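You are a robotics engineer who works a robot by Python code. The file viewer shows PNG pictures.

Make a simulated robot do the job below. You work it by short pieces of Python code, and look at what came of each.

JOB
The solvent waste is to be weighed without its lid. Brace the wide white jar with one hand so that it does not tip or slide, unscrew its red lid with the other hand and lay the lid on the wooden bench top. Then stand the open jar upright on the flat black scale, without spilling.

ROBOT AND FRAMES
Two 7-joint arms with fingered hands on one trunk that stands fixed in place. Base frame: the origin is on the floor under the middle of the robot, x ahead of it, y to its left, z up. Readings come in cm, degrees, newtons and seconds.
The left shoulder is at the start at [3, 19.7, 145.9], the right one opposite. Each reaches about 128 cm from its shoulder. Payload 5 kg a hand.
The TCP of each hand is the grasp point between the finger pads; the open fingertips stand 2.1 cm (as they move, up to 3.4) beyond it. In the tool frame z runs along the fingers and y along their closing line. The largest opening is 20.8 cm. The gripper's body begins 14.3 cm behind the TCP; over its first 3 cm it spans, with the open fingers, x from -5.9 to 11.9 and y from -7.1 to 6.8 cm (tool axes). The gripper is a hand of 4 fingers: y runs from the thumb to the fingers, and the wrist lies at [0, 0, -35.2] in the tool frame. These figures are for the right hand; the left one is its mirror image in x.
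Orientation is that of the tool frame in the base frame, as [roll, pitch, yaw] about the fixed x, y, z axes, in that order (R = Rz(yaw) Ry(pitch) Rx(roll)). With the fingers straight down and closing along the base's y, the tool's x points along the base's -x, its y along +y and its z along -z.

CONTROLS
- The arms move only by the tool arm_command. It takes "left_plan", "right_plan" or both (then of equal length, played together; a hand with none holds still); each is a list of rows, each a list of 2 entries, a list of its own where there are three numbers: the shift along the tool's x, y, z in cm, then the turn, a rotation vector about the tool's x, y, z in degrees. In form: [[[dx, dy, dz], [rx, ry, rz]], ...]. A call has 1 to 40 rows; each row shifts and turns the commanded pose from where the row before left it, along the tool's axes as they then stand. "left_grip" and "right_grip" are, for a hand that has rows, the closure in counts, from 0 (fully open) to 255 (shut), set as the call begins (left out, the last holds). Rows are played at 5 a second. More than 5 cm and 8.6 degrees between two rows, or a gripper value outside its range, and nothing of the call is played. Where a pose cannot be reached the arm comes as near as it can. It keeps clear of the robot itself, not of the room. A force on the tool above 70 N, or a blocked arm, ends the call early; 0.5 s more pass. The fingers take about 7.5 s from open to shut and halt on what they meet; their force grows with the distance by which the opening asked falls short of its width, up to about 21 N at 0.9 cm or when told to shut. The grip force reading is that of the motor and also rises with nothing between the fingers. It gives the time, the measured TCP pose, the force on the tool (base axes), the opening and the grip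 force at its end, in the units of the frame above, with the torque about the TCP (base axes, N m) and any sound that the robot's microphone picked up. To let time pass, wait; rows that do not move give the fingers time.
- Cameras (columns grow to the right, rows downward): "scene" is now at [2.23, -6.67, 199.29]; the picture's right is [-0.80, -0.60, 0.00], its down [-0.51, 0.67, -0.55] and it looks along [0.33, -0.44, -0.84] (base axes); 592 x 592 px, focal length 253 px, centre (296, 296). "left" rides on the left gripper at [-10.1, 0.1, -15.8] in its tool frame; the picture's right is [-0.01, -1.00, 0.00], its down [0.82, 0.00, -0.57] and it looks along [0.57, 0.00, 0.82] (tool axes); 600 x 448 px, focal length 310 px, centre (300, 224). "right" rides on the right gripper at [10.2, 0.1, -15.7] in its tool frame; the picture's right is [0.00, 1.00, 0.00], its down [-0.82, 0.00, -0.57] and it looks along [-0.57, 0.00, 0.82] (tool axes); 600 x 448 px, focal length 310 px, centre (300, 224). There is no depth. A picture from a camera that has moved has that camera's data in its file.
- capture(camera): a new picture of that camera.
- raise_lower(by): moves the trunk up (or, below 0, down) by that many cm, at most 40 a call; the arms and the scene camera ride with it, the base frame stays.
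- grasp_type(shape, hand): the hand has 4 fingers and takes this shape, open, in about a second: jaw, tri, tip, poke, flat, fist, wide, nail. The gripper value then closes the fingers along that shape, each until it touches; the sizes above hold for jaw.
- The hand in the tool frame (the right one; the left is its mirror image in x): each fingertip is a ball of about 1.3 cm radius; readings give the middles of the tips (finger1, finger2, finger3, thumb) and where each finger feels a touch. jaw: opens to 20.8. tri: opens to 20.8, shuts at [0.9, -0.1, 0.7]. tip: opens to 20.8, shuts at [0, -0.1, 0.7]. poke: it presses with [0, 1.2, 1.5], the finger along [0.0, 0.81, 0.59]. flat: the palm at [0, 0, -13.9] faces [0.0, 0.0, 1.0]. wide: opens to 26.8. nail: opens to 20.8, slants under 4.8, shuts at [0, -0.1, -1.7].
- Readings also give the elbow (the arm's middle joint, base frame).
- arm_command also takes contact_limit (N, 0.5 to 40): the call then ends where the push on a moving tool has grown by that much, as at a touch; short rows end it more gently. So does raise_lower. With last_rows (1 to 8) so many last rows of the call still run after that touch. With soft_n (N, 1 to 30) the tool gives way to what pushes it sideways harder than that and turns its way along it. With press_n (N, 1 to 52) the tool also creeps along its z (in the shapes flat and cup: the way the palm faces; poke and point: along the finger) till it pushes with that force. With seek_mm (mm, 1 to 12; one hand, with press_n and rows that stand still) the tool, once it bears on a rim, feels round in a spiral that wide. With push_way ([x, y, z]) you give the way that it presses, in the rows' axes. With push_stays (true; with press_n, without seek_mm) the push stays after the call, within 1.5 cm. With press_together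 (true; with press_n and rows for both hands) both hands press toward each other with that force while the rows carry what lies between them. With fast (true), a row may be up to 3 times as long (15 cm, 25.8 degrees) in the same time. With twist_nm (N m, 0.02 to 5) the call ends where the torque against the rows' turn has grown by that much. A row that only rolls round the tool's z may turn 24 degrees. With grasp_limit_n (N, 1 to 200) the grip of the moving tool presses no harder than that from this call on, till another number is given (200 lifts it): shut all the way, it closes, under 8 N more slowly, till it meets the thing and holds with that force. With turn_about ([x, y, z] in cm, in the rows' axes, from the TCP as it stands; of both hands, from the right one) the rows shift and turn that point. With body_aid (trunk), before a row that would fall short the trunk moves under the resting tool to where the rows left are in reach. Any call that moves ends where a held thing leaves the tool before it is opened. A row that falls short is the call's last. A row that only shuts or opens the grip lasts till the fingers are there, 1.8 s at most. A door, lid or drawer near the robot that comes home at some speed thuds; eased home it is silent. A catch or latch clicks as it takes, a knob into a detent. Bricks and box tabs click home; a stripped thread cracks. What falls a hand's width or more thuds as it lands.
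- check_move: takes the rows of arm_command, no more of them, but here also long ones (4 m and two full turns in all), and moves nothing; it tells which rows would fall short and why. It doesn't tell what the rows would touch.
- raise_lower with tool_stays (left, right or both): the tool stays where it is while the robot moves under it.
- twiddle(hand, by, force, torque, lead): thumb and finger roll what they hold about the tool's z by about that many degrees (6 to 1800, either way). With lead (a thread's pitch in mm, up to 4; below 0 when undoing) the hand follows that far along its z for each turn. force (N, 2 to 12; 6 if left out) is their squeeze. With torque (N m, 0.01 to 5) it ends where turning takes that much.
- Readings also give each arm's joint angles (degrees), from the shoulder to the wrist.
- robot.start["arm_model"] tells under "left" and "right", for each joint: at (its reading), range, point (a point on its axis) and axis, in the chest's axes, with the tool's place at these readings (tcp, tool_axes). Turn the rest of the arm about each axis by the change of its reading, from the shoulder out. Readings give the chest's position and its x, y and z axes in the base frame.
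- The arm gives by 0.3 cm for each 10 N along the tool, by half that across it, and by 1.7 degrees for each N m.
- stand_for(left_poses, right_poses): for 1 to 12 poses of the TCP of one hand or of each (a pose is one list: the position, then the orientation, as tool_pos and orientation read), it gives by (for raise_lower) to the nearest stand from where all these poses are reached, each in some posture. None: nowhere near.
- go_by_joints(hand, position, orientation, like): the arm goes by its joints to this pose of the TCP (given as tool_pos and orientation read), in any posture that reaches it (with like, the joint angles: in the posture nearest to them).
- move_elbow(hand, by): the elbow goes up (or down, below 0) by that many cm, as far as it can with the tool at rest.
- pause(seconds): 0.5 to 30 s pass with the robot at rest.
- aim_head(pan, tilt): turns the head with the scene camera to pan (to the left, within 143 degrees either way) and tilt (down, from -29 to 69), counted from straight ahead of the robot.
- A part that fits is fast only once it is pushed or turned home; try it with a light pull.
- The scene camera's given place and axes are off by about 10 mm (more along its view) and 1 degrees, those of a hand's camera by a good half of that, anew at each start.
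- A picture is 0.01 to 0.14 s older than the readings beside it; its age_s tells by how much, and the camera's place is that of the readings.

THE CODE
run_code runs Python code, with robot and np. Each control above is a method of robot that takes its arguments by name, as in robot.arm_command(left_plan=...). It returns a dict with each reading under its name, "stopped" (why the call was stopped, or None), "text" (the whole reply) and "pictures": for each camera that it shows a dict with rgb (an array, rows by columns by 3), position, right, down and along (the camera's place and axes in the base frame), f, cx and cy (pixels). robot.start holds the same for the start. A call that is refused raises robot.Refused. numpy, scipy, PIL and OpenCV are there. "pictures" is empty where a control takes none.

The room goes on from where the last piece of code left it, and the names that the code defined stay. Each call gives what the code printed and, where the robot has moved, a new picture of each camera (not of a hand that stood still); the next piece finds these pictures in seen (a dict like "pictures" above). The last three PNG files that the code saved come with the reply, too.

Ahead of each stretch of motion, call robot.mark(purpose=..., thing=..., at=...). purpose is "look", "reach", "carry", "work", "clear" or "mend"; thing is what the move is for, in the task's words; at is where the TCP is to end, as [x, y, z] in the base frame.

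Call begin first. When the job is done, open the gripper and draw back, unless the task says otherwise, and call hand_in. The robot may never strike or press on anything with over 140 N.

Request:
begin()

```text
The code runs in /workdir/runs/start0.
clock: 0.0
left_tool_pos: [78.52, -8.61, 123.0]
left_orientation: [179.9, -0.1, -180.0]
left_ft_force: [0.1, -0.7, -0.5]
left_moment: [-0.02, 0.0, -0.01]
left_grip_width: 20.78
left_grip_force: 0.1
left_shape: jaw
left_fingertips: [[-3.74, 11.71, 0.78], [0.02, 11.71, 0.75], [3.74, 11.65, 0.79], [-0.01, -12.0, 0.62]]
left_joint angles: [-29.4, 56.7, -13.4, 67.5, -8.3, 64.1, 115.4]
left_elbow: [40.25, 8.91, 174.03]
right_tool_pos: [4.08, -61.13, 123.91]
right_orientation: [180.0, -0.1, 180.0]
right_ft_force: [-1.0, 0.0, 0.8]
right_moment: [0.01, 0.03, -0.04]
right_grip_width: 20.79
right_grip_force: 0.1
right_shape: jaw
right_fingertips: [[3.66, 11.64, 0.92], [-0.04, 11.58, 0.86], [-3.69, 11.58, 0.84], [0.0, -11.92, 0.65]]
right_joint angles: [27.1, -19.9, -51.1, 135.0, -29.7, 41.1, -149.4]
right_elbow: [-10.71, -32.14, 190.19]
trunk travel left (down, up): [-31.1, 17.9]
chest position: [0.23, -0.46, 145.8]
chest axes: [[1.0, 0.0002, -0.0024], [-0.0002, 1.0, 0.0021], [0.0024, -0.0021, 1.0]]
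head pan, tilt: [-52.9, 56.7]
at 0 s; pictures: scene, right, left
```

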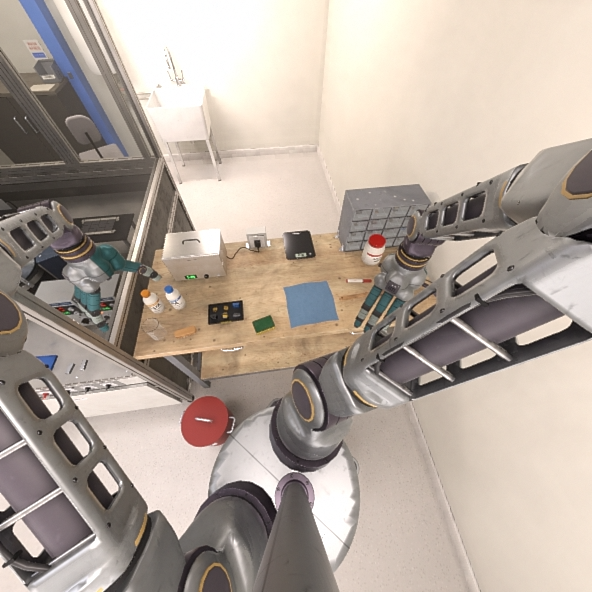

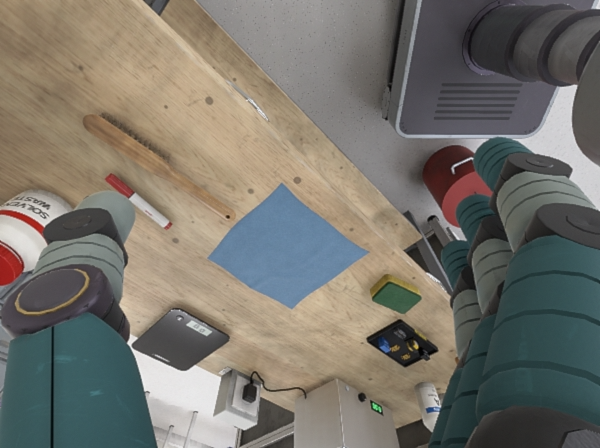

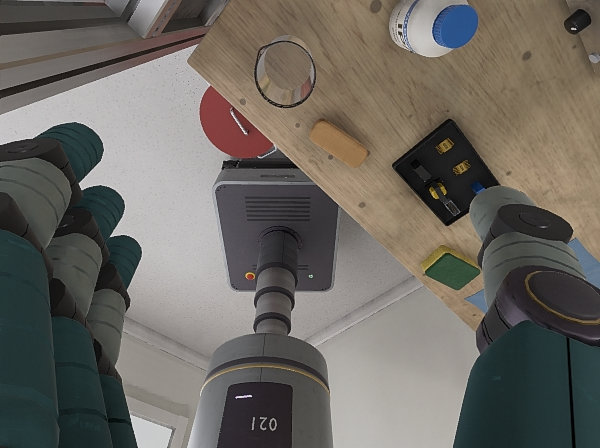

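```python
from PIL import Image
import cv2, json
S=robot.start
print(S.keys())
for k,p in S['pictures'].items():
    print(k,{a:(b if a!='rgb' else b.shape) for a,b in p.items()})
print(S['arm_model'])
def crop(p,box,s,name):
    im=Image.fromarray(p['rgb']).crop(box); im=im.resize((im.width*s,im.height*s),Image.BICUBIC); im.save(name)
P0=S['pictures']
crop(P0['scene'],(260,170,460,370),5,'a.png')
crop(P0['scene'],(110,170,310,390),5,'b.png')
crop(P0['right'],(0,100,300,448),3,'c.png')
```

```text
dict_keys(['stopped', 'text', 'clock', 'left_tool_pos', 'left_orientation', 'left_ft_force', 'left_moment', 'left_grip_width', 'left_grip_force', 'left_shape', 'left_fingertips', 'left_joint angles', 'left_elbow', 'right_tool_pos', 'right_orientation', 'right_ft_force', 'right_moment', 'right_grip_width', 'right_grip_force', 'right_shape', 'right_fingertips', 'right_joint angles', 'right_elbow', 'trunk travel left (down, up)', 'chest position', 'chest axes', 'head pan, tilt', 'pictures', 'arm_model'])
scene {'position': array([  2.23,  -6.67, 199.29]), 'right': array([-7.975e-01, -6.033e-01,  7.000e-04]), 'down': array([-0.5057,  0.6678, -0.5462]), 'along': array([ 0.3291, -0.4359, -0.8377]), 'f': 253.1, 'cx': 296.0, 'cy': 296.0, 'age_s': 0.096, 'rgb': (592, 592, 3)}
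right {'position': array([ -6.05, -61.02, 139.45]), 'right': array([5.2e-03, 1.0e+00, 1.0e-04]), 'down': array([ 0.8212, -0.0043,  0.5706]), 'along': array([ 0.5706, -0.0029, -0.8212]), 'f': 309.9, 'cx': 300.0, 'cy': 224.0, 'age_s': 0.111, 'rgb': (448, 600, 3)}
left {'position': array([ 88.76,  -8.71, 138.94]), 'right': array([ 0.0061, -1.    , -0.0011]), 'down': array([-0.8202, -0.0057,  0.5721]), 'along': array([-0.5721, -0.0026, -0.8202]), 'f': 309.9, 'cx': 300.0, 'cy': 224.0, 'age_s': 0.083, 'rgb': (448, 600, 3)}
{'left': {'at': [-29.4, 56.69, -13.38, 67.52, -8.3, 64.08, 115.37], 'range': [[-129.0, 129.0], [-84.0, 118.0], [-147.0, 147.0], [2.0, 147.0], [-164.0, 164.0], [-115.0, 115.0], [-172.0, 172.0]], 'point': [[2.69, 13.85, -16.57], [2.65, 19.99, 0.14], [13.08, 17.18, 9.59], [39.91, 9.18, 28.45], [53.36, 3.49, 26.18], [77.81, -8.12, 13.19], [77.84, -8.14, 6.19]], 'axis': [[-0.0023, 0.3449, 0.9387], [0.4916, 0.8178, -0.2993], [-0.7266, 0.1957, -0.6587], [0.3672, 0.9208, -0.1314], [-0.8145, 0.3865, 0.4327], [0.4282, 0.9037, -0.0013], [-0.0039, 0.0033, 1.0]], 'slides': [False, False, False, False, False, False, False], 'tcp': [77.95, -8.23, -22.03], 'tool_axes': [[-1.0, -0.0002, -0.0039], [-0.0002, 1.0, -0.0033], [0.0039, -0.0033, -1.0]]}, 'right': {'at': [27.13, -19.91, -51.06, 134.98, -29.67, 41.07, -149.4], 'range': [[-129.0, 129.0], [-84.0, 118.0], [-147.0, 147.0], [2.0, 147.0], [-164.0, 164.0], [-115.0, 115.0], [-172.0, 172.0]], 'point': [[2.69, -13.31, -16.51], [2.65, -19.38, 0.22], [-1.73, -21.89, 13.65], [-11.22, -31.94, 44.46], [-6.86, -43.48, 36.32], [3.26, -60.53, 13.76], [3.28, -60.55, 6.76]], 'axis': [[0.0023, 0.3409, -0.9401], [0.4553, 0.8367, 0.3045], [-0.3053, -0.1746, 0.9361], [0.9367, 0.122, 0.3283], [0.3371, -0.5678, -0.751], [0.8608, 0.509, 0.0016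], [0.0036, -0.003, -1.0]], 'slides': [False, False, False, False, False, False, False], 'tcp': [3.39, -60.63, -21.45], 'tool_axes': [[-1.0, 0.0, -0.0036], [0.0, 1.0, -0.003], [0.0036, -0.003, -1.0]]}}
at 0 s; pictures: a.png, b.png, c.png
```

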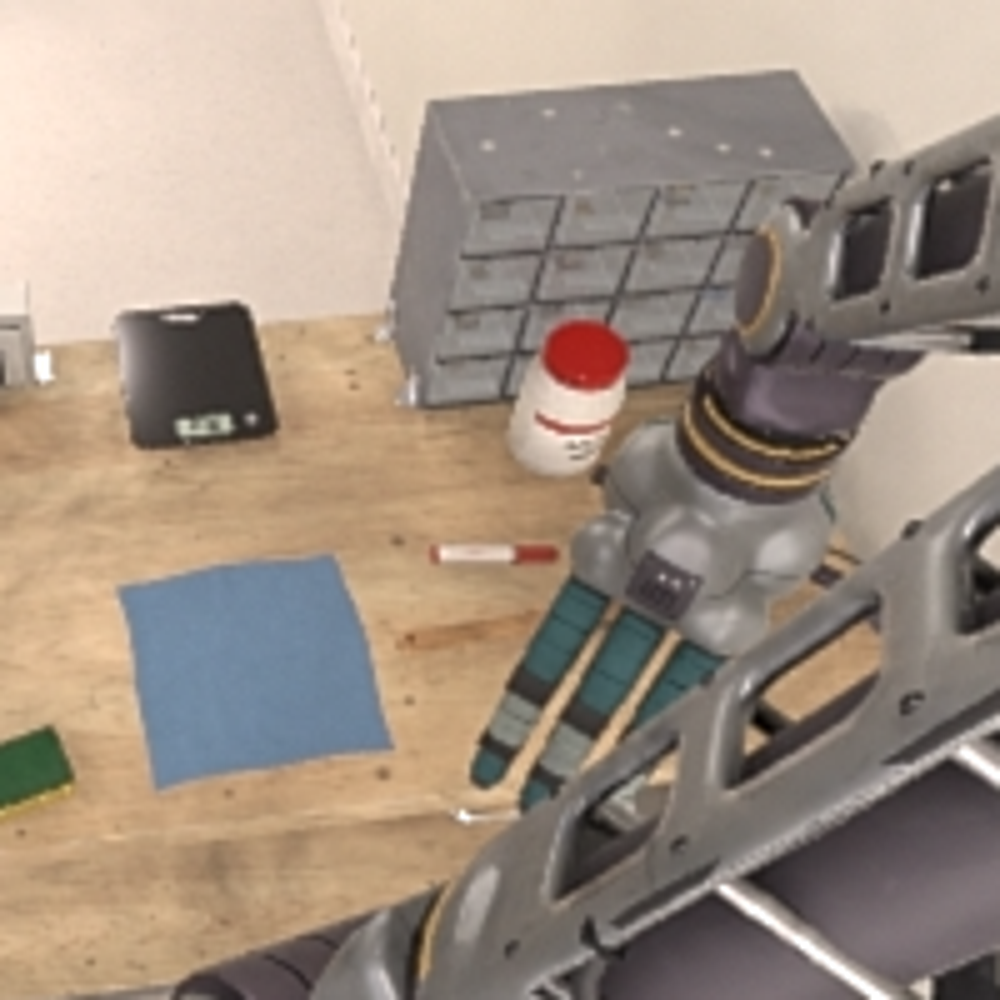

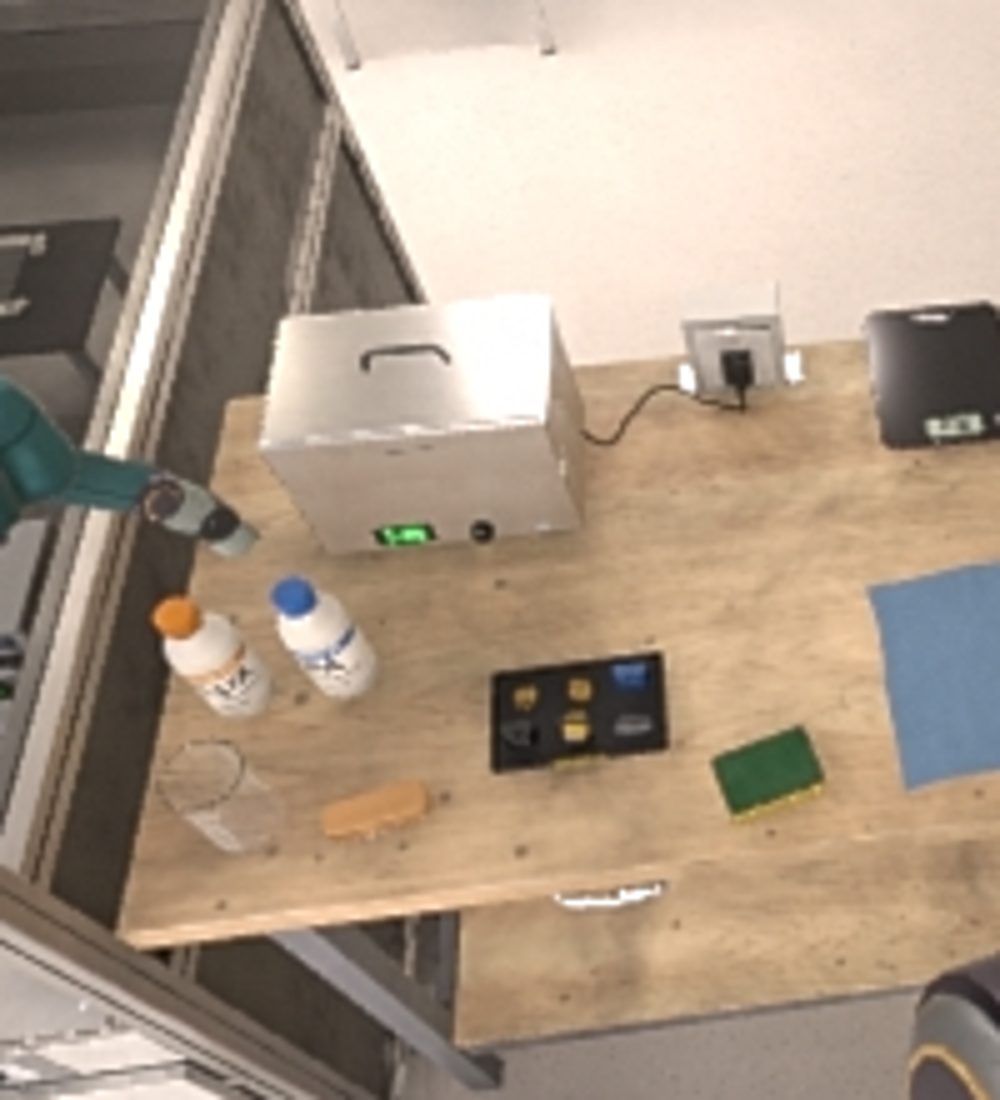

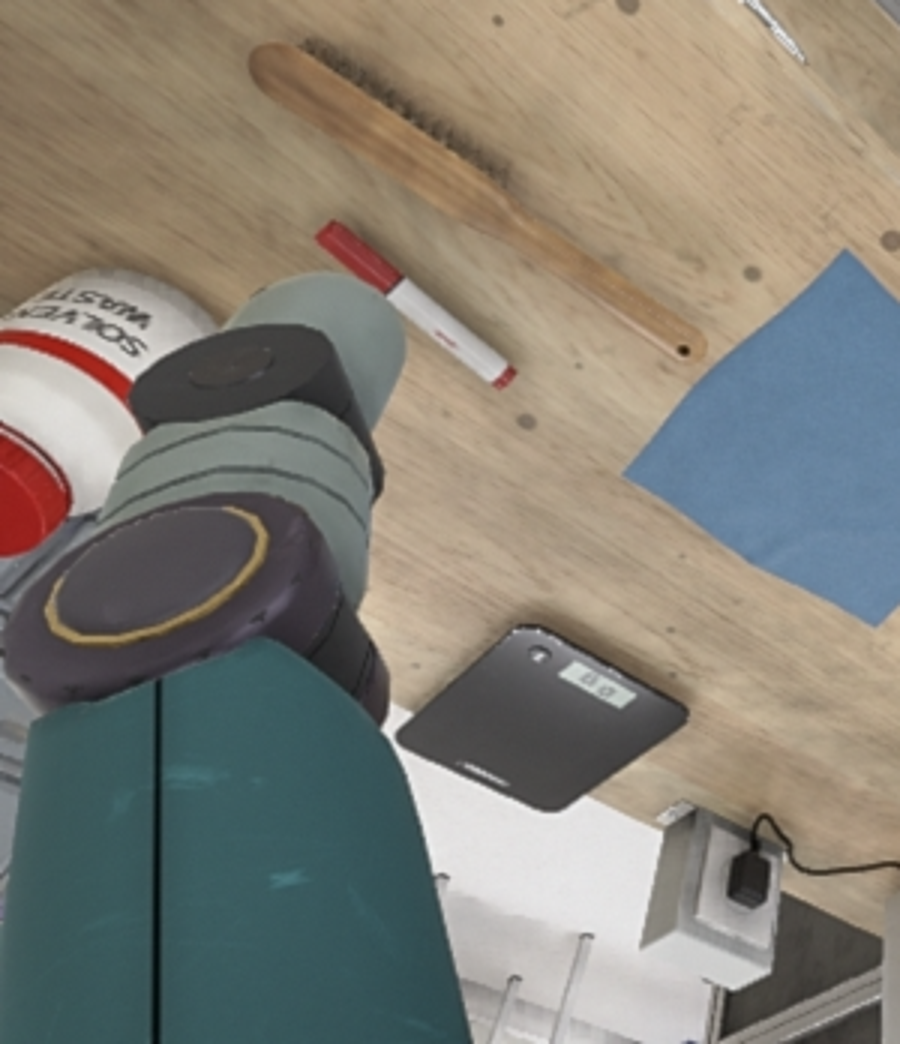

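```python
np.set_printoptions(precision=2,suppress=True,linewidth=150)
def ray(p,u,v):
    d=p['along']+p['right']*(u-p['cx'])/p['f']+p['down']*(v-p['cy'])/p['f']; return np.array(p['position']),d/np.linalg.norm(d)
def tri(*obs):
    A=np.zeros((3,3));b=np.zeros(3);rs=[]
    for p,u,v in obs:
        o,d=ray(p,u,v);M=np.eye(3)-np.outer(d,d);A+=M;b+=M@o;rs.append((o,M))
    x=np.linalg.solve(A,b);return x,[round(float(np.linalg.norm(M@(x-o))),2) for o,M in rs]
def onz(p,u,v,z):
    o,d=ray(p,u,v);return o+d*(z-o[2])/d[2]
def proj(p,X):
    q=np.array(X,float)-p['position'];z=q@p['along'];return np.stack([p['cx']+p['f']*(q@p['right'])/z,p['cy']+p['f']*(q@p['down'])/z],-1)
sc,rc,lc=P0['scene'],P0['right'],P0['left']
for n,a,b in [('c1',(338.6,319.4),(282.5,183)),('c2',(326.6,281),(208,258)),('c3',(284,287.6),(292,308.5)),('c4',(291.6,327.6),(368,253)),
  ('pen tail',(346,280.8),(170,227)),('pen cap',(371.6,281),(108,176)),('brush hole',(341.8,297.8),(228,216.7)),('knot',(339.6,278.2),(175,240.5)),('knot2',(336.6,324.6),(297,180)),
  ('scale btn',(310.2,253.8),(180,318)),('scale disp',(301,255),(199,328)),('scale logo',(296,233.4),(161,358)),('sponge',(263.4,324),(398,297))]:
    print(n,*tri((sc,*a),(rc,*b)))
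for n,a,b in [('sponge',(263.4,324),(452,272)),('knot',(214.2,340.2),(362,205)),('blue cap',(168.6,289),(457,24)),('corner',(134,356.6),(188,61))]:
    print(n,*tri((sc,*a),(lc,*b)))
crop(sc,(350,222,400,272),18,'a.png')
crop(sc,(274,220,324,270),18,'b.png')
```

```text
c1 [ 19.91 -64.61  90.2 ] [0.64, 0.64]
c2 [ 37.94 -81.25  89.2 ] [0.36, 0.36]
c3 [ 53.03 -63.47  90.27] [0.34, 0.34]
c4 [ 35.51 -47.44  90.67] [0.33, 0.33]
pen tail [ 29.54 -87.31  89.57] [0.44, 0.44]
pen cap [ 18.64 -96.03  88.93] [0.42, 0.42]
brush hole [ 24.81 -74.39  93.18] [0.42, 0.42]
knot [ 33.51 -87.46  88.71] [0.35, 0.35]
knot2 [ 19.35 -61.94  89.89] [0.49, 0.49]
scale btn [ 55.68 -90.77  90.76] [0.3, 0.3]
scale disp [ 59.23 -86.72  90.98] [0.27, 0.27]
scale logo [ 72.45 -99.58  90.63] [0.03, 0.03]
sponge [ 46.37 -40.02  92.9 ] [0.44, 0.44]
sponge [ 46.07 -39.5   94.1 ] [0.46, 0.46]
knot [ 59.79 -20.51  91.35] [0.53, 0.53]
blue cap [ 87.69 -23.67 104.6 ] [0.35, 0.35]
corner [82.58  6.13 91.25] [0.54, 0.54]
at 0 s; pictures: a.png, b.png
```

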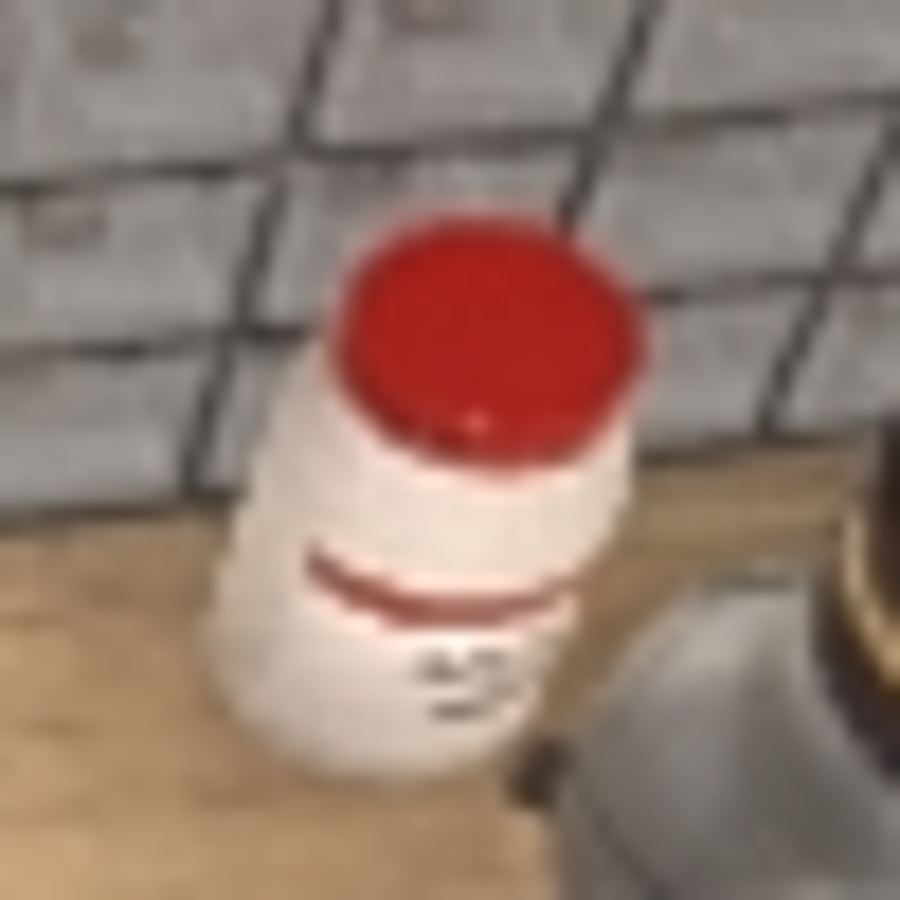

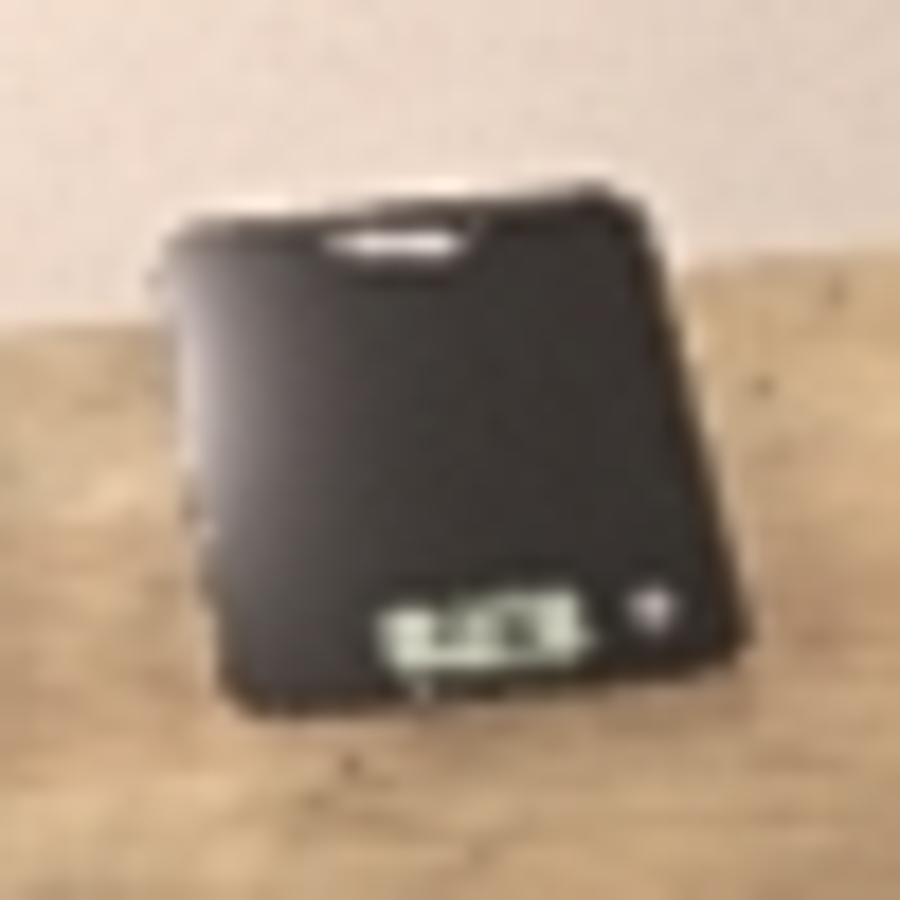

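```python
from scipy.spatial.transform import Rotation as Rot, Slerp
from scipy.optimize import least_squares
def ortho(p,z,x0=-30,x1=120,y0=-150,y1=20,s=6,name=None):
    xs=np.arange(x0,x1,1/s);ys=np.arange(y1,y0,-1/s)
    X,Y=np.meshgrid(xs,ys);W=np.stack([X,Y,np.full_like(X,z)],-1)
    uv=proj(p,W).astype(np.float32)-0.5
    bad=((W-p['position'])@p['along'])<1;uv[bad]=-10
    im=cv2.remap(p['rgb'],uv[...,0],uv[...,1],cv2.INTER_CUBIC)
    for x in range(int(np.ceil(x0/10))*10,x1,10):
        c=int((x-x0)*s);cv2.line(im,(c,0),(c,im.shape[0]),(0,255,255),1) if x%20==0 else None;cv2.putText(im,str(x),(c,12),0,0.4,(255,0,0),1)
    for y in range(int(np.ceil(y0/10))*10,y1,10):
        r=int((y1-y)*s);cv2.line(im,(0,r),(im.shape[1],r),(0,255,255),1) if y%20==0 else None;cv2.putText(im,str(y),(0,r),0,0.4,(255,0,0),1)
    if name: Image.fromarray(im).save(name)
    return im
ortho(sc,90,name='a.png');ortho(rc,90,name='b.png');ortho(lc,90,name='c.png')
for z in (100,104,106,108,110): print(z,onz(sc,350+490/18,222+330/18,z))
print(onz(sc,350+380/18,222+660/18,90))
```

```text
100 [  27.75 -114.13  100.  ]
104 [  26.72 -109.8   104.  ]
106 [  26.21 -107.64  106.  ]
108 [  25.7  -105.47  108.  ]
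110 [  25.18 -103.31  110.  ]
[  26.35 -109.68   90.  ]
at 0 s; pictures: a.png, b.png, c.png
```

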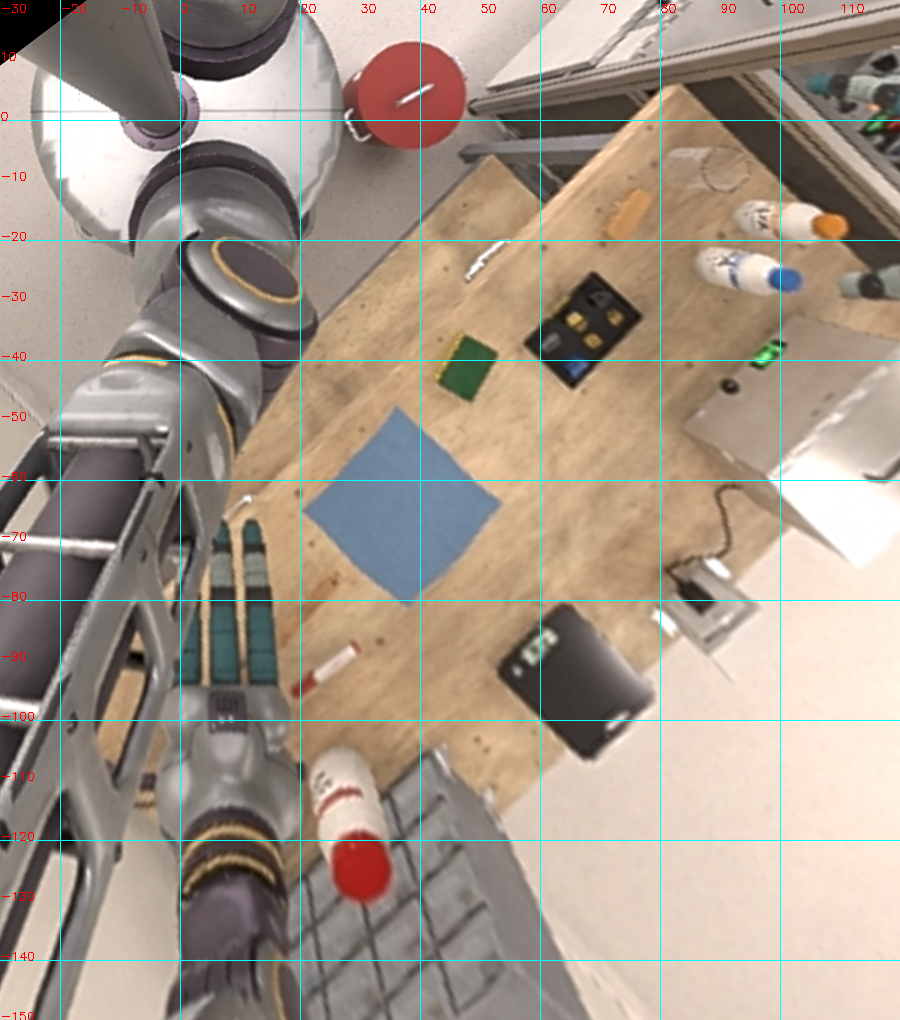

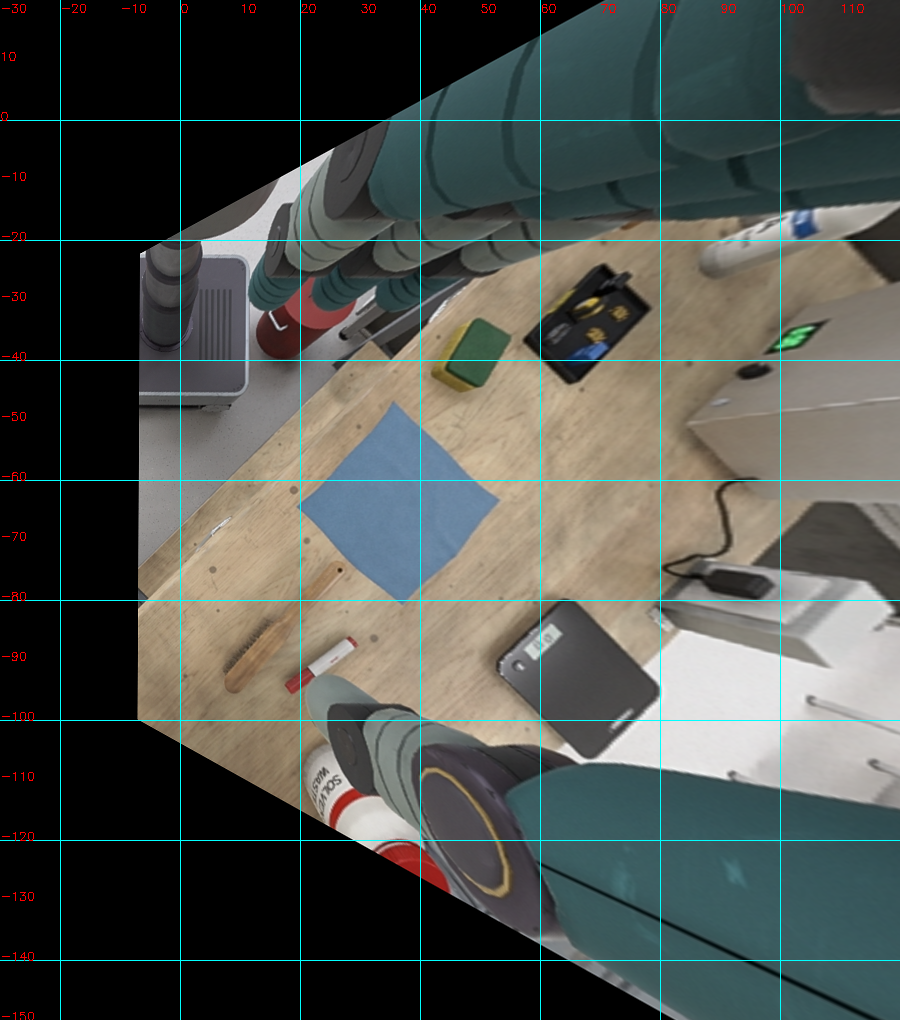

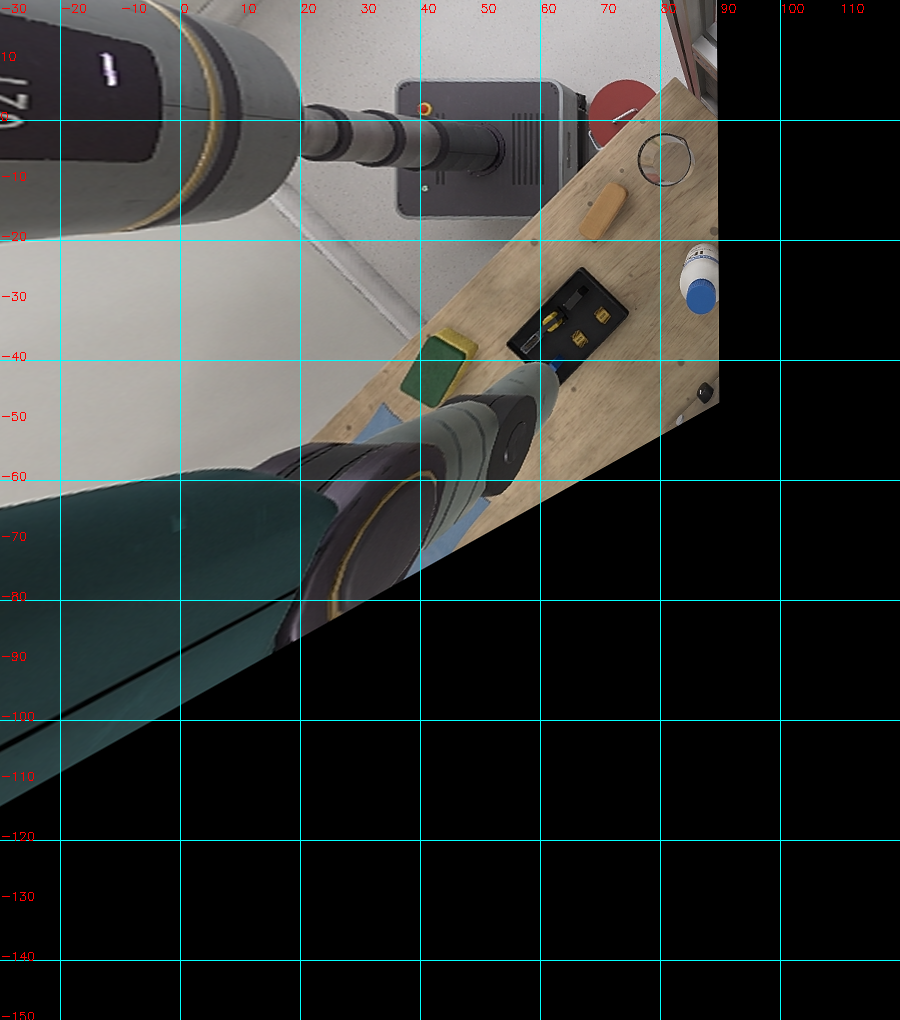

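```python
print('wall',onz(sc,318,152,0),onz(sc,412,420,0),onz(sc,470,590,0))
b=onz(sc,342.8,251.2,90);print('cab',b,onz(sc,398,246,90),onz(sc,338.5,237,90))
for z in (112,114,116,118,120): print(z,onz(sc,354,210.4,z),onz(sc,345.6,190.2,z),onz(sc,419,184,z))
AM=S['arm_model']
def chest(st): return np.array(st['chest position']),np.array(st['chest axes']).T
def fk(hand,q,st=S,dz=0):
    m=AM[hand];R=np.eye(3);t=np.zeros(3);pts=[]
    for i in range(7):
        a=np.array(m['axis'][i]);a/=np.linalg.norm(a);p=np.array(m['point'][i])
        pts.append(R@p+t)
        Ri=Rot.from_rotvec(a*np.radians(q[i]-m['at'][i])).as_matrix()
        t=t+R@(p-Ri@p);R=R@Ri
    c,C=chest(st);c=c+[0,0,dz]
    return c+C@(R@np.array(m['tcp'])+t),C@R@np.array(m['tool_axes']).T,np.array([c+C@p for p in pts])
for h in('left','right'): print(fk(h,S[h+'_joint angles'])[:2])
def ik(hand,p,R,q0,dz=0,w=0.003,st=S):
    rg=np.array(AM[hand]['range'])
    def f(q):
        a,B,_=fk(hand,q,st,dz)
        return np.r_[a-p,np.degrees(Rot.from_matrix(B@R.T).as_rotvec())*0.5,w*(q-q0)]
    r=least_squares(f,np.clip(q0,rg[:,0]+1,rg[:,1]-1),bounds=(rg[:,0],rg[:,1]))
    return r.x,np.linalg.norm(r.fun[:6])
def side(psi,p):
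    s,p=np.radians(psi),np.radians(p)
    z=np.array([np.cos(s)*np.cos(p),np.sin(s)*np.cos(p),-np.sin(p)]);x=np.array([np.cos(s)*np.sin(p),np.sin(s)*np.sin(p),np.cos(p)])
    return np.stack([x,np.cross(z,x),z],1)
def rpy(R): return [float(v) for v in Rot.from_matrix(R).as_euler('xyz',degrees=True)]
def RM(o): return Rot.from_euler('xyz',o,degrees=True).as_matrix()
qr=np.array(S['right_joint angles']);ql=np.array(S['left_joint angles'])
for seed in ([27,-20,-51,100,-130,41,-160],[27,-20,-51,100,40,-41,20],[27,-20,-51,100,-120,41,160]):
    q=np.array(seed,float);print('seed',seed)
    for p,R in [((14,-96,108),side(-45,20)),((26.5,-109,96),side(-45,20)),((40,-75,104),side(-20,20)),((55,-52.5,96),side(0,20)),((66,-93,98),side(-25,20))]:
        q,e=ik('right',np.array(p),R,q);print(q,round(e,2),fk('right',q)[2][3])
for p in [(55,-52.5,104),(53,-51,104),(55,-52.5,115),(62,-50,92)]:
    q,e=ik('left',np.array(p),side(180,90),ql);print(q,round(e,2),fk('left',q)[2][3])
```

```text
wall [ 209.32 -335.09    0.  ] [-49.02 -76.15   0.  ] [-106.99  -16.82    0.  ]
cab [  42.23 -104.86   90.  ] [  18.35 -128.16   90.  ] [  50.4  -113.29   90.  ]
112 [  44.67 -113.64  112.  ] [  57.28 -126.06  112.  ] [  26.46 -156.82  112.  ]
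114 [  43.7  -111.19  114.  ] [  56.02 -123.32  114.  ] [  25.9  -153.38  114.  ]
116 [  42.72 -108.74  116.  ] [  54.75 -120.59  116.  ] [  25.35 -149.94  116.  ]
118 [  41.75 -106.29  118.  ] [  53.49 -117.85  118.  ] [  24.79 -146.5   118.  ]
120 [  40.78 -103.84  120.  ] [  52.23 -115.12  120.  ] [  24.24 -143.06  120.  ]
(array([ 78.14,  -8.61, 123.56]), array([[-1., -0.,  0.],
       [-0.,  1., -0.],
       [-0., -0., -1.]]))
(array([  3.55, -61.01, 124.19]), array([[-1., -0.,  0.],
       [-0.,  1., -0.],
       [-0., -0., -1.]]))
seed [27, -20, -51, 100, -130, 41, -160]
[ 129.     47.87   58.61  108.84 -164.     18.62 -165.86] 15.07 [-17.54 -59.44 163.91]
[ 118.17   68.1    59.45   80.6  -164.      3.48 -172.  ] 10.61 [-15.2  -64.34 146.56]
[ 123.56   53.46   66.95  124.56 -164.     18.57 -172.  ] 13.58 [-15.63 -62.07 159.43]
[  91.37   55.72   51.27  127.4  -164.     29.45 -172.  ] 15.98 [  5.25 -66.94 155.09]
[  88.13   67.54   52.01   77.87 -164.      8.98 -172.  ] 8.81 [  7.75 -67.62 145.38]
seed [27, -20, -51, 100, 40, -41, 20]
[ -27.42  -84.   -102.39  109.82  -59.4    -9.44   47.6 ] 0.03 [-37.49 -45.38 141.  ]
[ -55.11  -84.   -114.31   80.35  -78.74  -17.35   75.43] 0.01 [-21.2  -59.87 134.82]
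[ -50.08  -70.85 -122.56  120.22  -66.98  -26.39   53.75] 0.0 [-23.81 -59.77 145.78]
[ -69.75  -79.68 -132.48  120.04  -64.31  -27.66   38.71] 0.0 [-10.59 -64.77 135.66]
[ -83.35  -81.37 -119.27   78.5   -53.84  -16.62   53.05] 0.0 [  1.12 -66.42 134.4 ]
seed [27, -20, -51, 100, -120, 41, 160]
[ -31.16  -72.42 -112.71  109.75  -71.45  -21.48   68.52] 0.01 [-34.51 -49.86 148.72]
[ -55.27  -83.67 -114.79   80.34  -78.6   -17.74   75.73] 0.0 [-21.1  -59.99 135.03]
[ -50.24  -70.62 -122.79  120.22  -67.06  -26.66   54.01] 0.0 [-23.68 -59.86 145.93]
[ -69.89  -79.53 -132.64  120.04  -64.38  -27.85   38.92] 0.0 [-10.48 -64.83 135.76]
[ -83.42  -81.26 -119.44   78.5   -53.95  -16.73   53.33] 0.0 [  1.16 -66.44 134.48]
[-54.69  90.89  -9.07  41.15  -3.    64.27 145.21] 0.0 [ 31.05 -18.42 154.51]
[-56.03  86.53  -9.36  50.89  -2.63  59.07 145.78] 0.0 [ 30.29 -17.96 158.22]
[-56.13  83.6   -8.93  41.88  -2.96  70.97 145.22] 0.0 [ 30.2  -17.18 160.54]
[-45.88 111.24  -9.67  11.07  -4.42  71.83 140.09] 0.5 [ 33.37 -16.31 136.39]
at 0 s; pictures: none, as the robot has not moved
```

```python
st=S
def pose(hand,s=None):
    s=s or st;return np.array(s[hand+'_tool_pos'],float),RM(s[hand+'_orientation'])
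def rows_from(p,R,way):
    rows=[]
    for q,Q in way:
        rows.append([[float(v) for v in R.T@(np.array(q)-p)],[float(v) for v in np.degrees(Rot.from_matrix(R.T@Q).as_rotvec())]]);p,R=np.array(q),Q
    return rows
def lim(rows): return len(rows),max(np.linalg.norm(r[0]) for r in rows),max(np.linalg.norm(r[1]) for r in rows)
def ease(n,a=0.2):
    t=(np.arange(n)+.5)/n;v=np.minimum(1,np.minimum(t,1-t)/a);return np.cumsum(v)/v.sum()
def bez(P,s):
    P=[np.array(p,float) for p in P]
    while len(P)>1:P=[a*(1-s)+b*s for a,b in zip(P,P[1:])]
    return P[0]
p0,R0=pose('right')
pre=np.array([15.0,-97.5,106.0])
way=[(bez([p0,[10,-66,124],[12,-88,120],pre],s),side(180-225*(s*1.1-0.1*s**4),90-72*s**2.5)) for s in ease(38,0.12)]
rows=rows_from(p0,R0,way);print(lim(rows))
q=qr
for p,R in way[::3]+[way[-1]]:
    q,e=ik('right',p,R,q);print(p,q,round(e,2),fk('right',q)[2][3],fk('right',q)[2][5])
print(robot.check_move(right_plan=rows)['text'])
print(robot.stand_for(right_poses=[[26.5,-109,96.3]+rpy(side(-45,18)),[54,-52,96.3]+rpy(side(0,18)),[66,-93,98]+rpy(side(-25,18))],left_poses=[[54,-52,105]+rpy(side(180,90)),[54,-52,115]+rpy(side(0,90))])['text'])
```

```text
(38, np.float64(1.5271914481928477), np.float64(7.3912162849194045))
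[  4.14 -61.18 123.91] [  26.75  -18.89  -51.12  134.87  -29.06   40.46 -148.46] 0.0 [-10.17 -33.01 190.28] [  4.13 -61.18 159.12]
[  4.98 -62.03 123.89] [  28.68  -16.33  -49.46  133.68  -25.7    39.68 -138.7 ] 0.0 [ -8.13 -33.7  190.63] [  5.   -62.04 159.1 ]
[  6.37 -64.15 123.69] [  31.18  -11.29  -47.53  130.48  -19.6    39.19 -121.14] 0.0 [ -4.33 -35.51 190.8 ] [  6.64 -64.34 158.89]
[  7.62 -66.89 123.24] [  32.43   -5.15  -47.63  125.53  -12.06   40.39 -105.2 ] 0.0 [ -0.01 -38.08 190.31] [  8.23 -67.84 158.44]
[  8.73 -70.13 122.54] [ 34.32   2.61 -49.07 118.63  -1.02  43.94 -93.14] 0.0 [  5.18 -41.35 188.86] [  9.21 -72.65 157.66]
[  9.73 -73.73 121.55] [ 39.51  11.29 -49.45 110.21  12.34  50.42 -83.66] 0.0 [ 10.15 -45.35 186.02] [  8.83 -78.4  156.43]
[ 10.63 -77.58 120.24] [ 47.25  19.45 -48.61 101.49  25.65  58.74 -74.1 ] 0.0 [ 13.15 -49.88 182.02] [  6.49 -84.13 154.59]
[ 11.47 -81.54 118.59] [ 56.04  26.16 -46.78  94.41  38.91  66.26 -64.24] 0.0 [ 13.55 -54.26 177.73] [  2.2  -88.47 151.84]
[ 12.26 -85.48 116.58] [ 64.53  31.   -43.88  91.22  53.14  70.46 -55.88] 0.0 [ 11.93 -57.71 174.1 ] [ -3.24 -90.12 147.85]
[ 13.02 -89.27 114.18] [ 71.84  34.32 -39.74  93.19  69.77  70.8  -52.27] 0.0 [  9.53 -60.07 171.36] [ -8.3  -88.37 142.19]
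[ 13.77 -92.8  111.36] [ 77.79  37.8  -34.17  99.12  90.74  70.54 -56.4 ] 0.0 [  7.32 -62.04 168.48] [-11.21 -83.59 134.4 ]
[ 14.54 -95.91 108.12] [ 82.25  44.22 -26.91 104.94 115.65  75.72 -67.05] 0.0 [  5.82 -64.54 163.31] [-10.7  -77.31 124.15]
[ 14.97 -97.41 106.14] [ 84.37  49.76 -21.57 105.92 129.11  81.81 -73.57] 0.0 [  5.15 -66.09 158.73] [ -8.84 -74.02 117.37]
[ 15.  -97.5 106. ] [ 84.5   50.19 -21.18 105.89 129.96  82.29 -73.99] 0.0 [  5.1  -66.19 158.38] [ -8.68 -73.82 116.89]
every row is in reach
right fingertips at the last pose, as now bent (base frame): [[8.0, -107.0, 109.3], [7.2, -106.2, 105.8], [6.4, -105.4, 102.3], [23.6, -89.4, 105.9]]
by: None
at 0 s; pictures: scene
```

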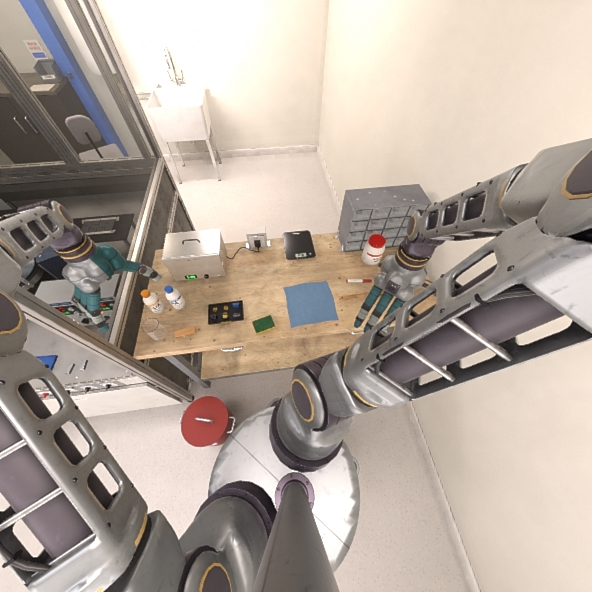

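```python
for ps in [[26.5,-109,96.3]+rpy(side(-45,18)),[54,-52,96.3]+rpy(side(0,18)),[66,-93,98]+rpy(side(-25,18))]:
    print('R',ps[:3],robot.stand_for(right_poses=[ps])['text'])
for p in [[54,-52,105],[54,-52,112],[50,-52,105],[50,-52,112],[45,-52,105],[38,-60,105],[35,-55,105],[55,-45,105],[55,-33,105]]:
    print('L',p,robot.stand_for(left_poses=[p+rpy(side(180,90))])['text'],robot.stand_for(left_poses=[p+rpy(side(0,90))])['text'])
pl,Rl=pose('left')
for tgt in [[54,-52,105],[50,-52,105],[38,-60,105]]:
    way=[(bez([pl,[tgt[0],tgt[1],123],tgt],s),Rl) for s in ease(30)]
    print(tgt,robot.check_move(left_plan=rows_from(pl,Rl,way))['text'])
```

```text
R [26.5, -109, 96.3] by: -10.0
R [54, -52, 96.3] by: 0.0
R [66, -93, 98] by: -10.0
L [54, -52, 105] by: None by: None
L [54, -52, 112] by: None by: None
L [50, -52, 105] by: 0.0 by: 0.0
L [50, -52, 112] by: 0.0 by: 0.0
L [45, -52, 105] by: 0.0 by: 0.0
L [38, -60, 105] by: 0.0 by: 0.0
L [35, -55, 105] by: 0.0 by: 0.0
L [55, -45, 105] by: 0.0 by: 0.0
L [55, -33, 105] by: 0.0 by: 0.0
[54, -52, 105] every row is in reach
left fingertips at the last pose, as now bent (base frame): [[57.6, -40.4, 104.5], [53.9, -40.4, 104.5], [50.2, -40.4, 104.5], [53.9, -64.1, 104.7]]
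[50, -52, 105] every row is in reach
left fingertips at the last pose, as now bent (base frame): [[53.6, -40.4, 104.5], [49.9, -40.4, 104.5], [46.2, -40.4, 104.5], [49.9, -64.1, 104.7]]
[38, -60, 105] every row is in reach
left fingertips at the last pose, as now bent (base frame): [[41.6, -48.4, 104.5], [37.9, -48.4, 104.5], [34.2, -48.4, 104.5], [37.9, -72.1, 104.7]]
at 0 s; pictures: scene
```

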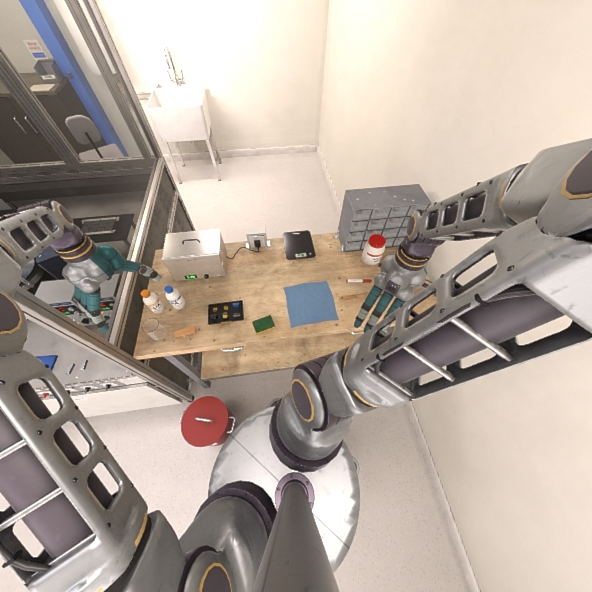

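```python
for uv in [(110+713/5,170+762/5),(110+803/5,170+727/5),(110+823/5,170+780/5),(110+733/5,170+815/5)]: print(onz(sc,*uv,93.5))
way=[(bez([p0,[10,-66,124],[12,-88,120],pre],s),side(180-225*(s*1.1-0.1*s**4),90-72*s**2.5)) for s in ease(20,0.12)]
way+=[([21,-103,98],side(-45,18)),([26.5,-109,96.3],side(-45,18)),([25,-105,102],side(-45,18)),([35,-80,103],side(-25,18)),([51,-52,102],side(0,18)),([51,-52,96.3],side(0,18)),([53,-56,102],side(0,18)),([66,-93,102],side(-30,18)),([66,-93,98],side(-30,18))]
print(robot.check_move(right_plan=rows_from(p0,R0,way))['text'])
for psi0 in (170,160):
    way=[(bez([pl,[51,-52,123],[51,-52,105]],s),side(180+(psi0-180)*s,90)) for s in ease(10)]
    way+=[([51,-52,105],side(psi0+20*k,90)) for k in range(1,20)]
    print(robot.check_move(left_plan=rows_from(pl,Rl,way))['text'])
```

```text
[ 51.07 -37.74  93.5 ]
[ 46.77 -45.66  93.5 ]
[ 41.68 -42.51  93.5 ]
[ 45.96 -34.84  93.5 ]
every row is in reach
right fingertips at the last pose, as now bent (base frame): [[61.8, -104.0, 101.4], [60.8, -103.4, 97.9], [59.8, -102.8, 94.4], [72.3, -82.9, 98.0]]
left hand would fall short: row 13, 14, 15, 16, 17, 18, 19, 20, 21, 22 (row 13: the arm would meet the other arm; short by 0.0 cm and 4.0 degrees; another posture of the arm reaches the last pose; with body_aid the robot looks for a place from which the rows are in reach)
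left fingertips at the last pose, as now bent (base frame): [[52.5, -39.9, 104.5], [48.9, -40.5, 104.5], [45.3, -41.2, 104.5], [53.0, -63.9, 104.7]]
left hand would fall short: row 14, 15, 16, 17, 18, 19, 20, 21, 22 (row 14: the arm would meet the other arm; short by 0.0 cm and 15.0 degrees; another posture of the arm reaches the last pose; with body_aid the robot looks for a place from which the rows are in reach)
left fingertips at the last pose, as now bent (base frame): [[54.6, -40.4, 104.5], [50.9, -40.4, 104.5], [47.2, -40.4, 104.5], [50.9, -64.1, 104.7]]
at 0 s; pictures: scene
```

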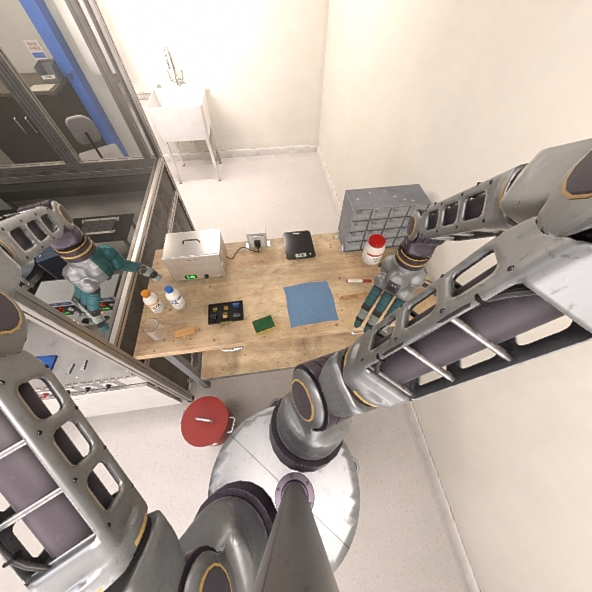

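```python
def show(r,hands=('right',)):
    print('stopped',r['stopped'],'clock',r.get('clock'))
    for h in hands:
        for k in r:
            if k.startswith(h+'_'): print(k,r[k])
    print({k:r[k] for k in r if not k.startswith(('left_','right_')) and k not in('text','pictures','stopped','clock','chest axes')})
way=[(bez([p0,[10,-66,124],[12,-88,120],pre],s),side(180-225*(s*1.1-0.1*s**4),90-72*s**2.5)) for s in ease(36,0.12)]
rows=rows_from(p0,R0,way);print(lim(rows))
robot.mark(purpose='reach',thing='wide white jar',at=[26.5,-109,96.3])
st=robot.arm_command(right_plan=rows,right_grip=45)
print(st['text']);print(st.keys())
```

```text
(36, np.float64(1.6141202252768094), np.float64(7.806298779949745))
clock: 8.4
left_tool_pos: [78.47, -8.61, 123.04]
left_orientation: [179.9, -0.1, -180.0]
left_ft_force: [0.7, -0.1, -0.6]
left_moment: [-0.05, -0.01, -0.01]
left_grip_width: 20.78
left_grip_force: 0.1
left_shape: jaw
left_fingertips: [[-3.74, 11.71, 0.78], [0.02, 11.71, 0.75], [3.74, 11.65, 0.79], [-0.01, -12.0, 0.62]]
left_joint angles: [-29.3, 56.5, -13.4, 67.7, -8.3, 64.1, 115.3]
left_elbow: [40.13, 8.78, 174.33]
right_tool_pos: [14.68, -97.45, 106.14]
right_orientation: [-179.4, -72.0, -45.5]
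right_ft_force: [-0.2, -0.4, -1.6]
right_moment: [-0.01, 0.0, 0.0]
right_grip_width: 17.22
right_grip_force: 0.0
right_shape: jaw
right_fingertips: [[3.73, 9.82, 0.91], [0.05, 9.78, 0.9], [-3.76, 9.87, 0.96], [0.0, -10.07, 0.57]]
right_joint angles: [85.7, 49.3, -20.4, 106.6, 128.8, 82.3, -74.2]
right_elbow: [4.23, -65.8, 158.99]
right joints allow a turn about the tool's z of: [260.0, -130.0]
trunk travel left (down, up): [-31.1, 17.9]
chest position: [0.34, -0.59, 145.82]
chest axes: [[1.0, 0.0, -0.0025], [0.0, 1.0, 0.0033], [0.0025, -0.0033, 1.0]]
head pan, tilt: [-52.9, 56.7]
dict_keys(['stopped', 'text', 'clock', 'left_tool_pos', 'left_orientation', 'left_ft_force', 'left_moment', 'left_grip_width', 'left_grip_force', 'left_shape', 'left_fingertips', 'left_joint angles', 'left_elbow', 'right_tool_pos', 'right_orientation', 'right_ft_force', 'right_moment', 'right_grip_width', 'right_grip_force', 'right_shape', 'right_fingertips', 'right_joint angles', 'right_elbow', "right joints allow a turn about the tool's z of", 'trunk travel left (down, up)', 'chest position', 'chest axes', 'head pan, tilt', 'pictures'])
at 8 s; pictures: scene, right
```

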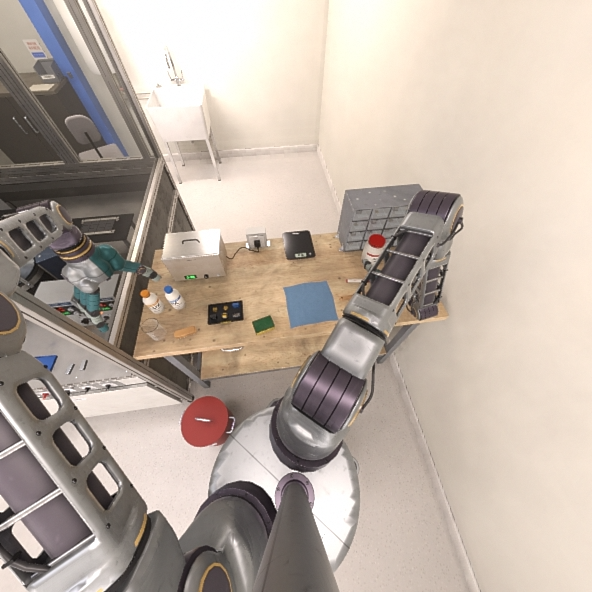

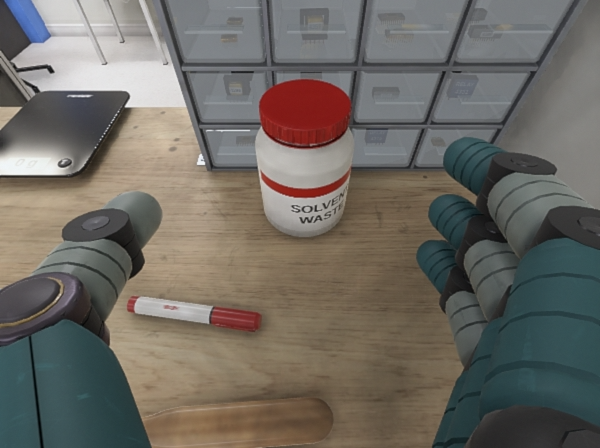

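```python
P1=dict(seen);r1=P1['right']
print(r1['position'],r1['along'])
crop(r1,(230,65,380,250),6,'a.png')
crop(r1,(0,70,280,350),4,'b.png')
crop(rc,(0,160,240,380),5,'c.png')
for n,a,b in [('btn',(65,162.5),(180,318)),('logo',(80,96),(161,358)),('pen joint',(212,315.5),(132,195)),('pen tail',(129,304),(170,227)),('disp',(27,163),(199,328))]:
    print(n,*tri((r1,*a),(rc,*b)))
```

```text
[  6.55 -88.9  120.53] [ 0.43 -0.42 -0.8 ]
btn [ 52.47 -89.01  92.44] [0.51, 0.51]
logo [ 68.32 -97.38  92.39] [0.73, 0.73]
pen joint [ 20.29 -90.43  92.18] [0.18, 0.18]
pen tail [ 27.08 -85.45  92.12] [0.26, 0.26]
disp [ 56.19 -85.31  92.41] [0.53, 0.53]
at 8 s; pictures: a.png, b.png, c.png
```

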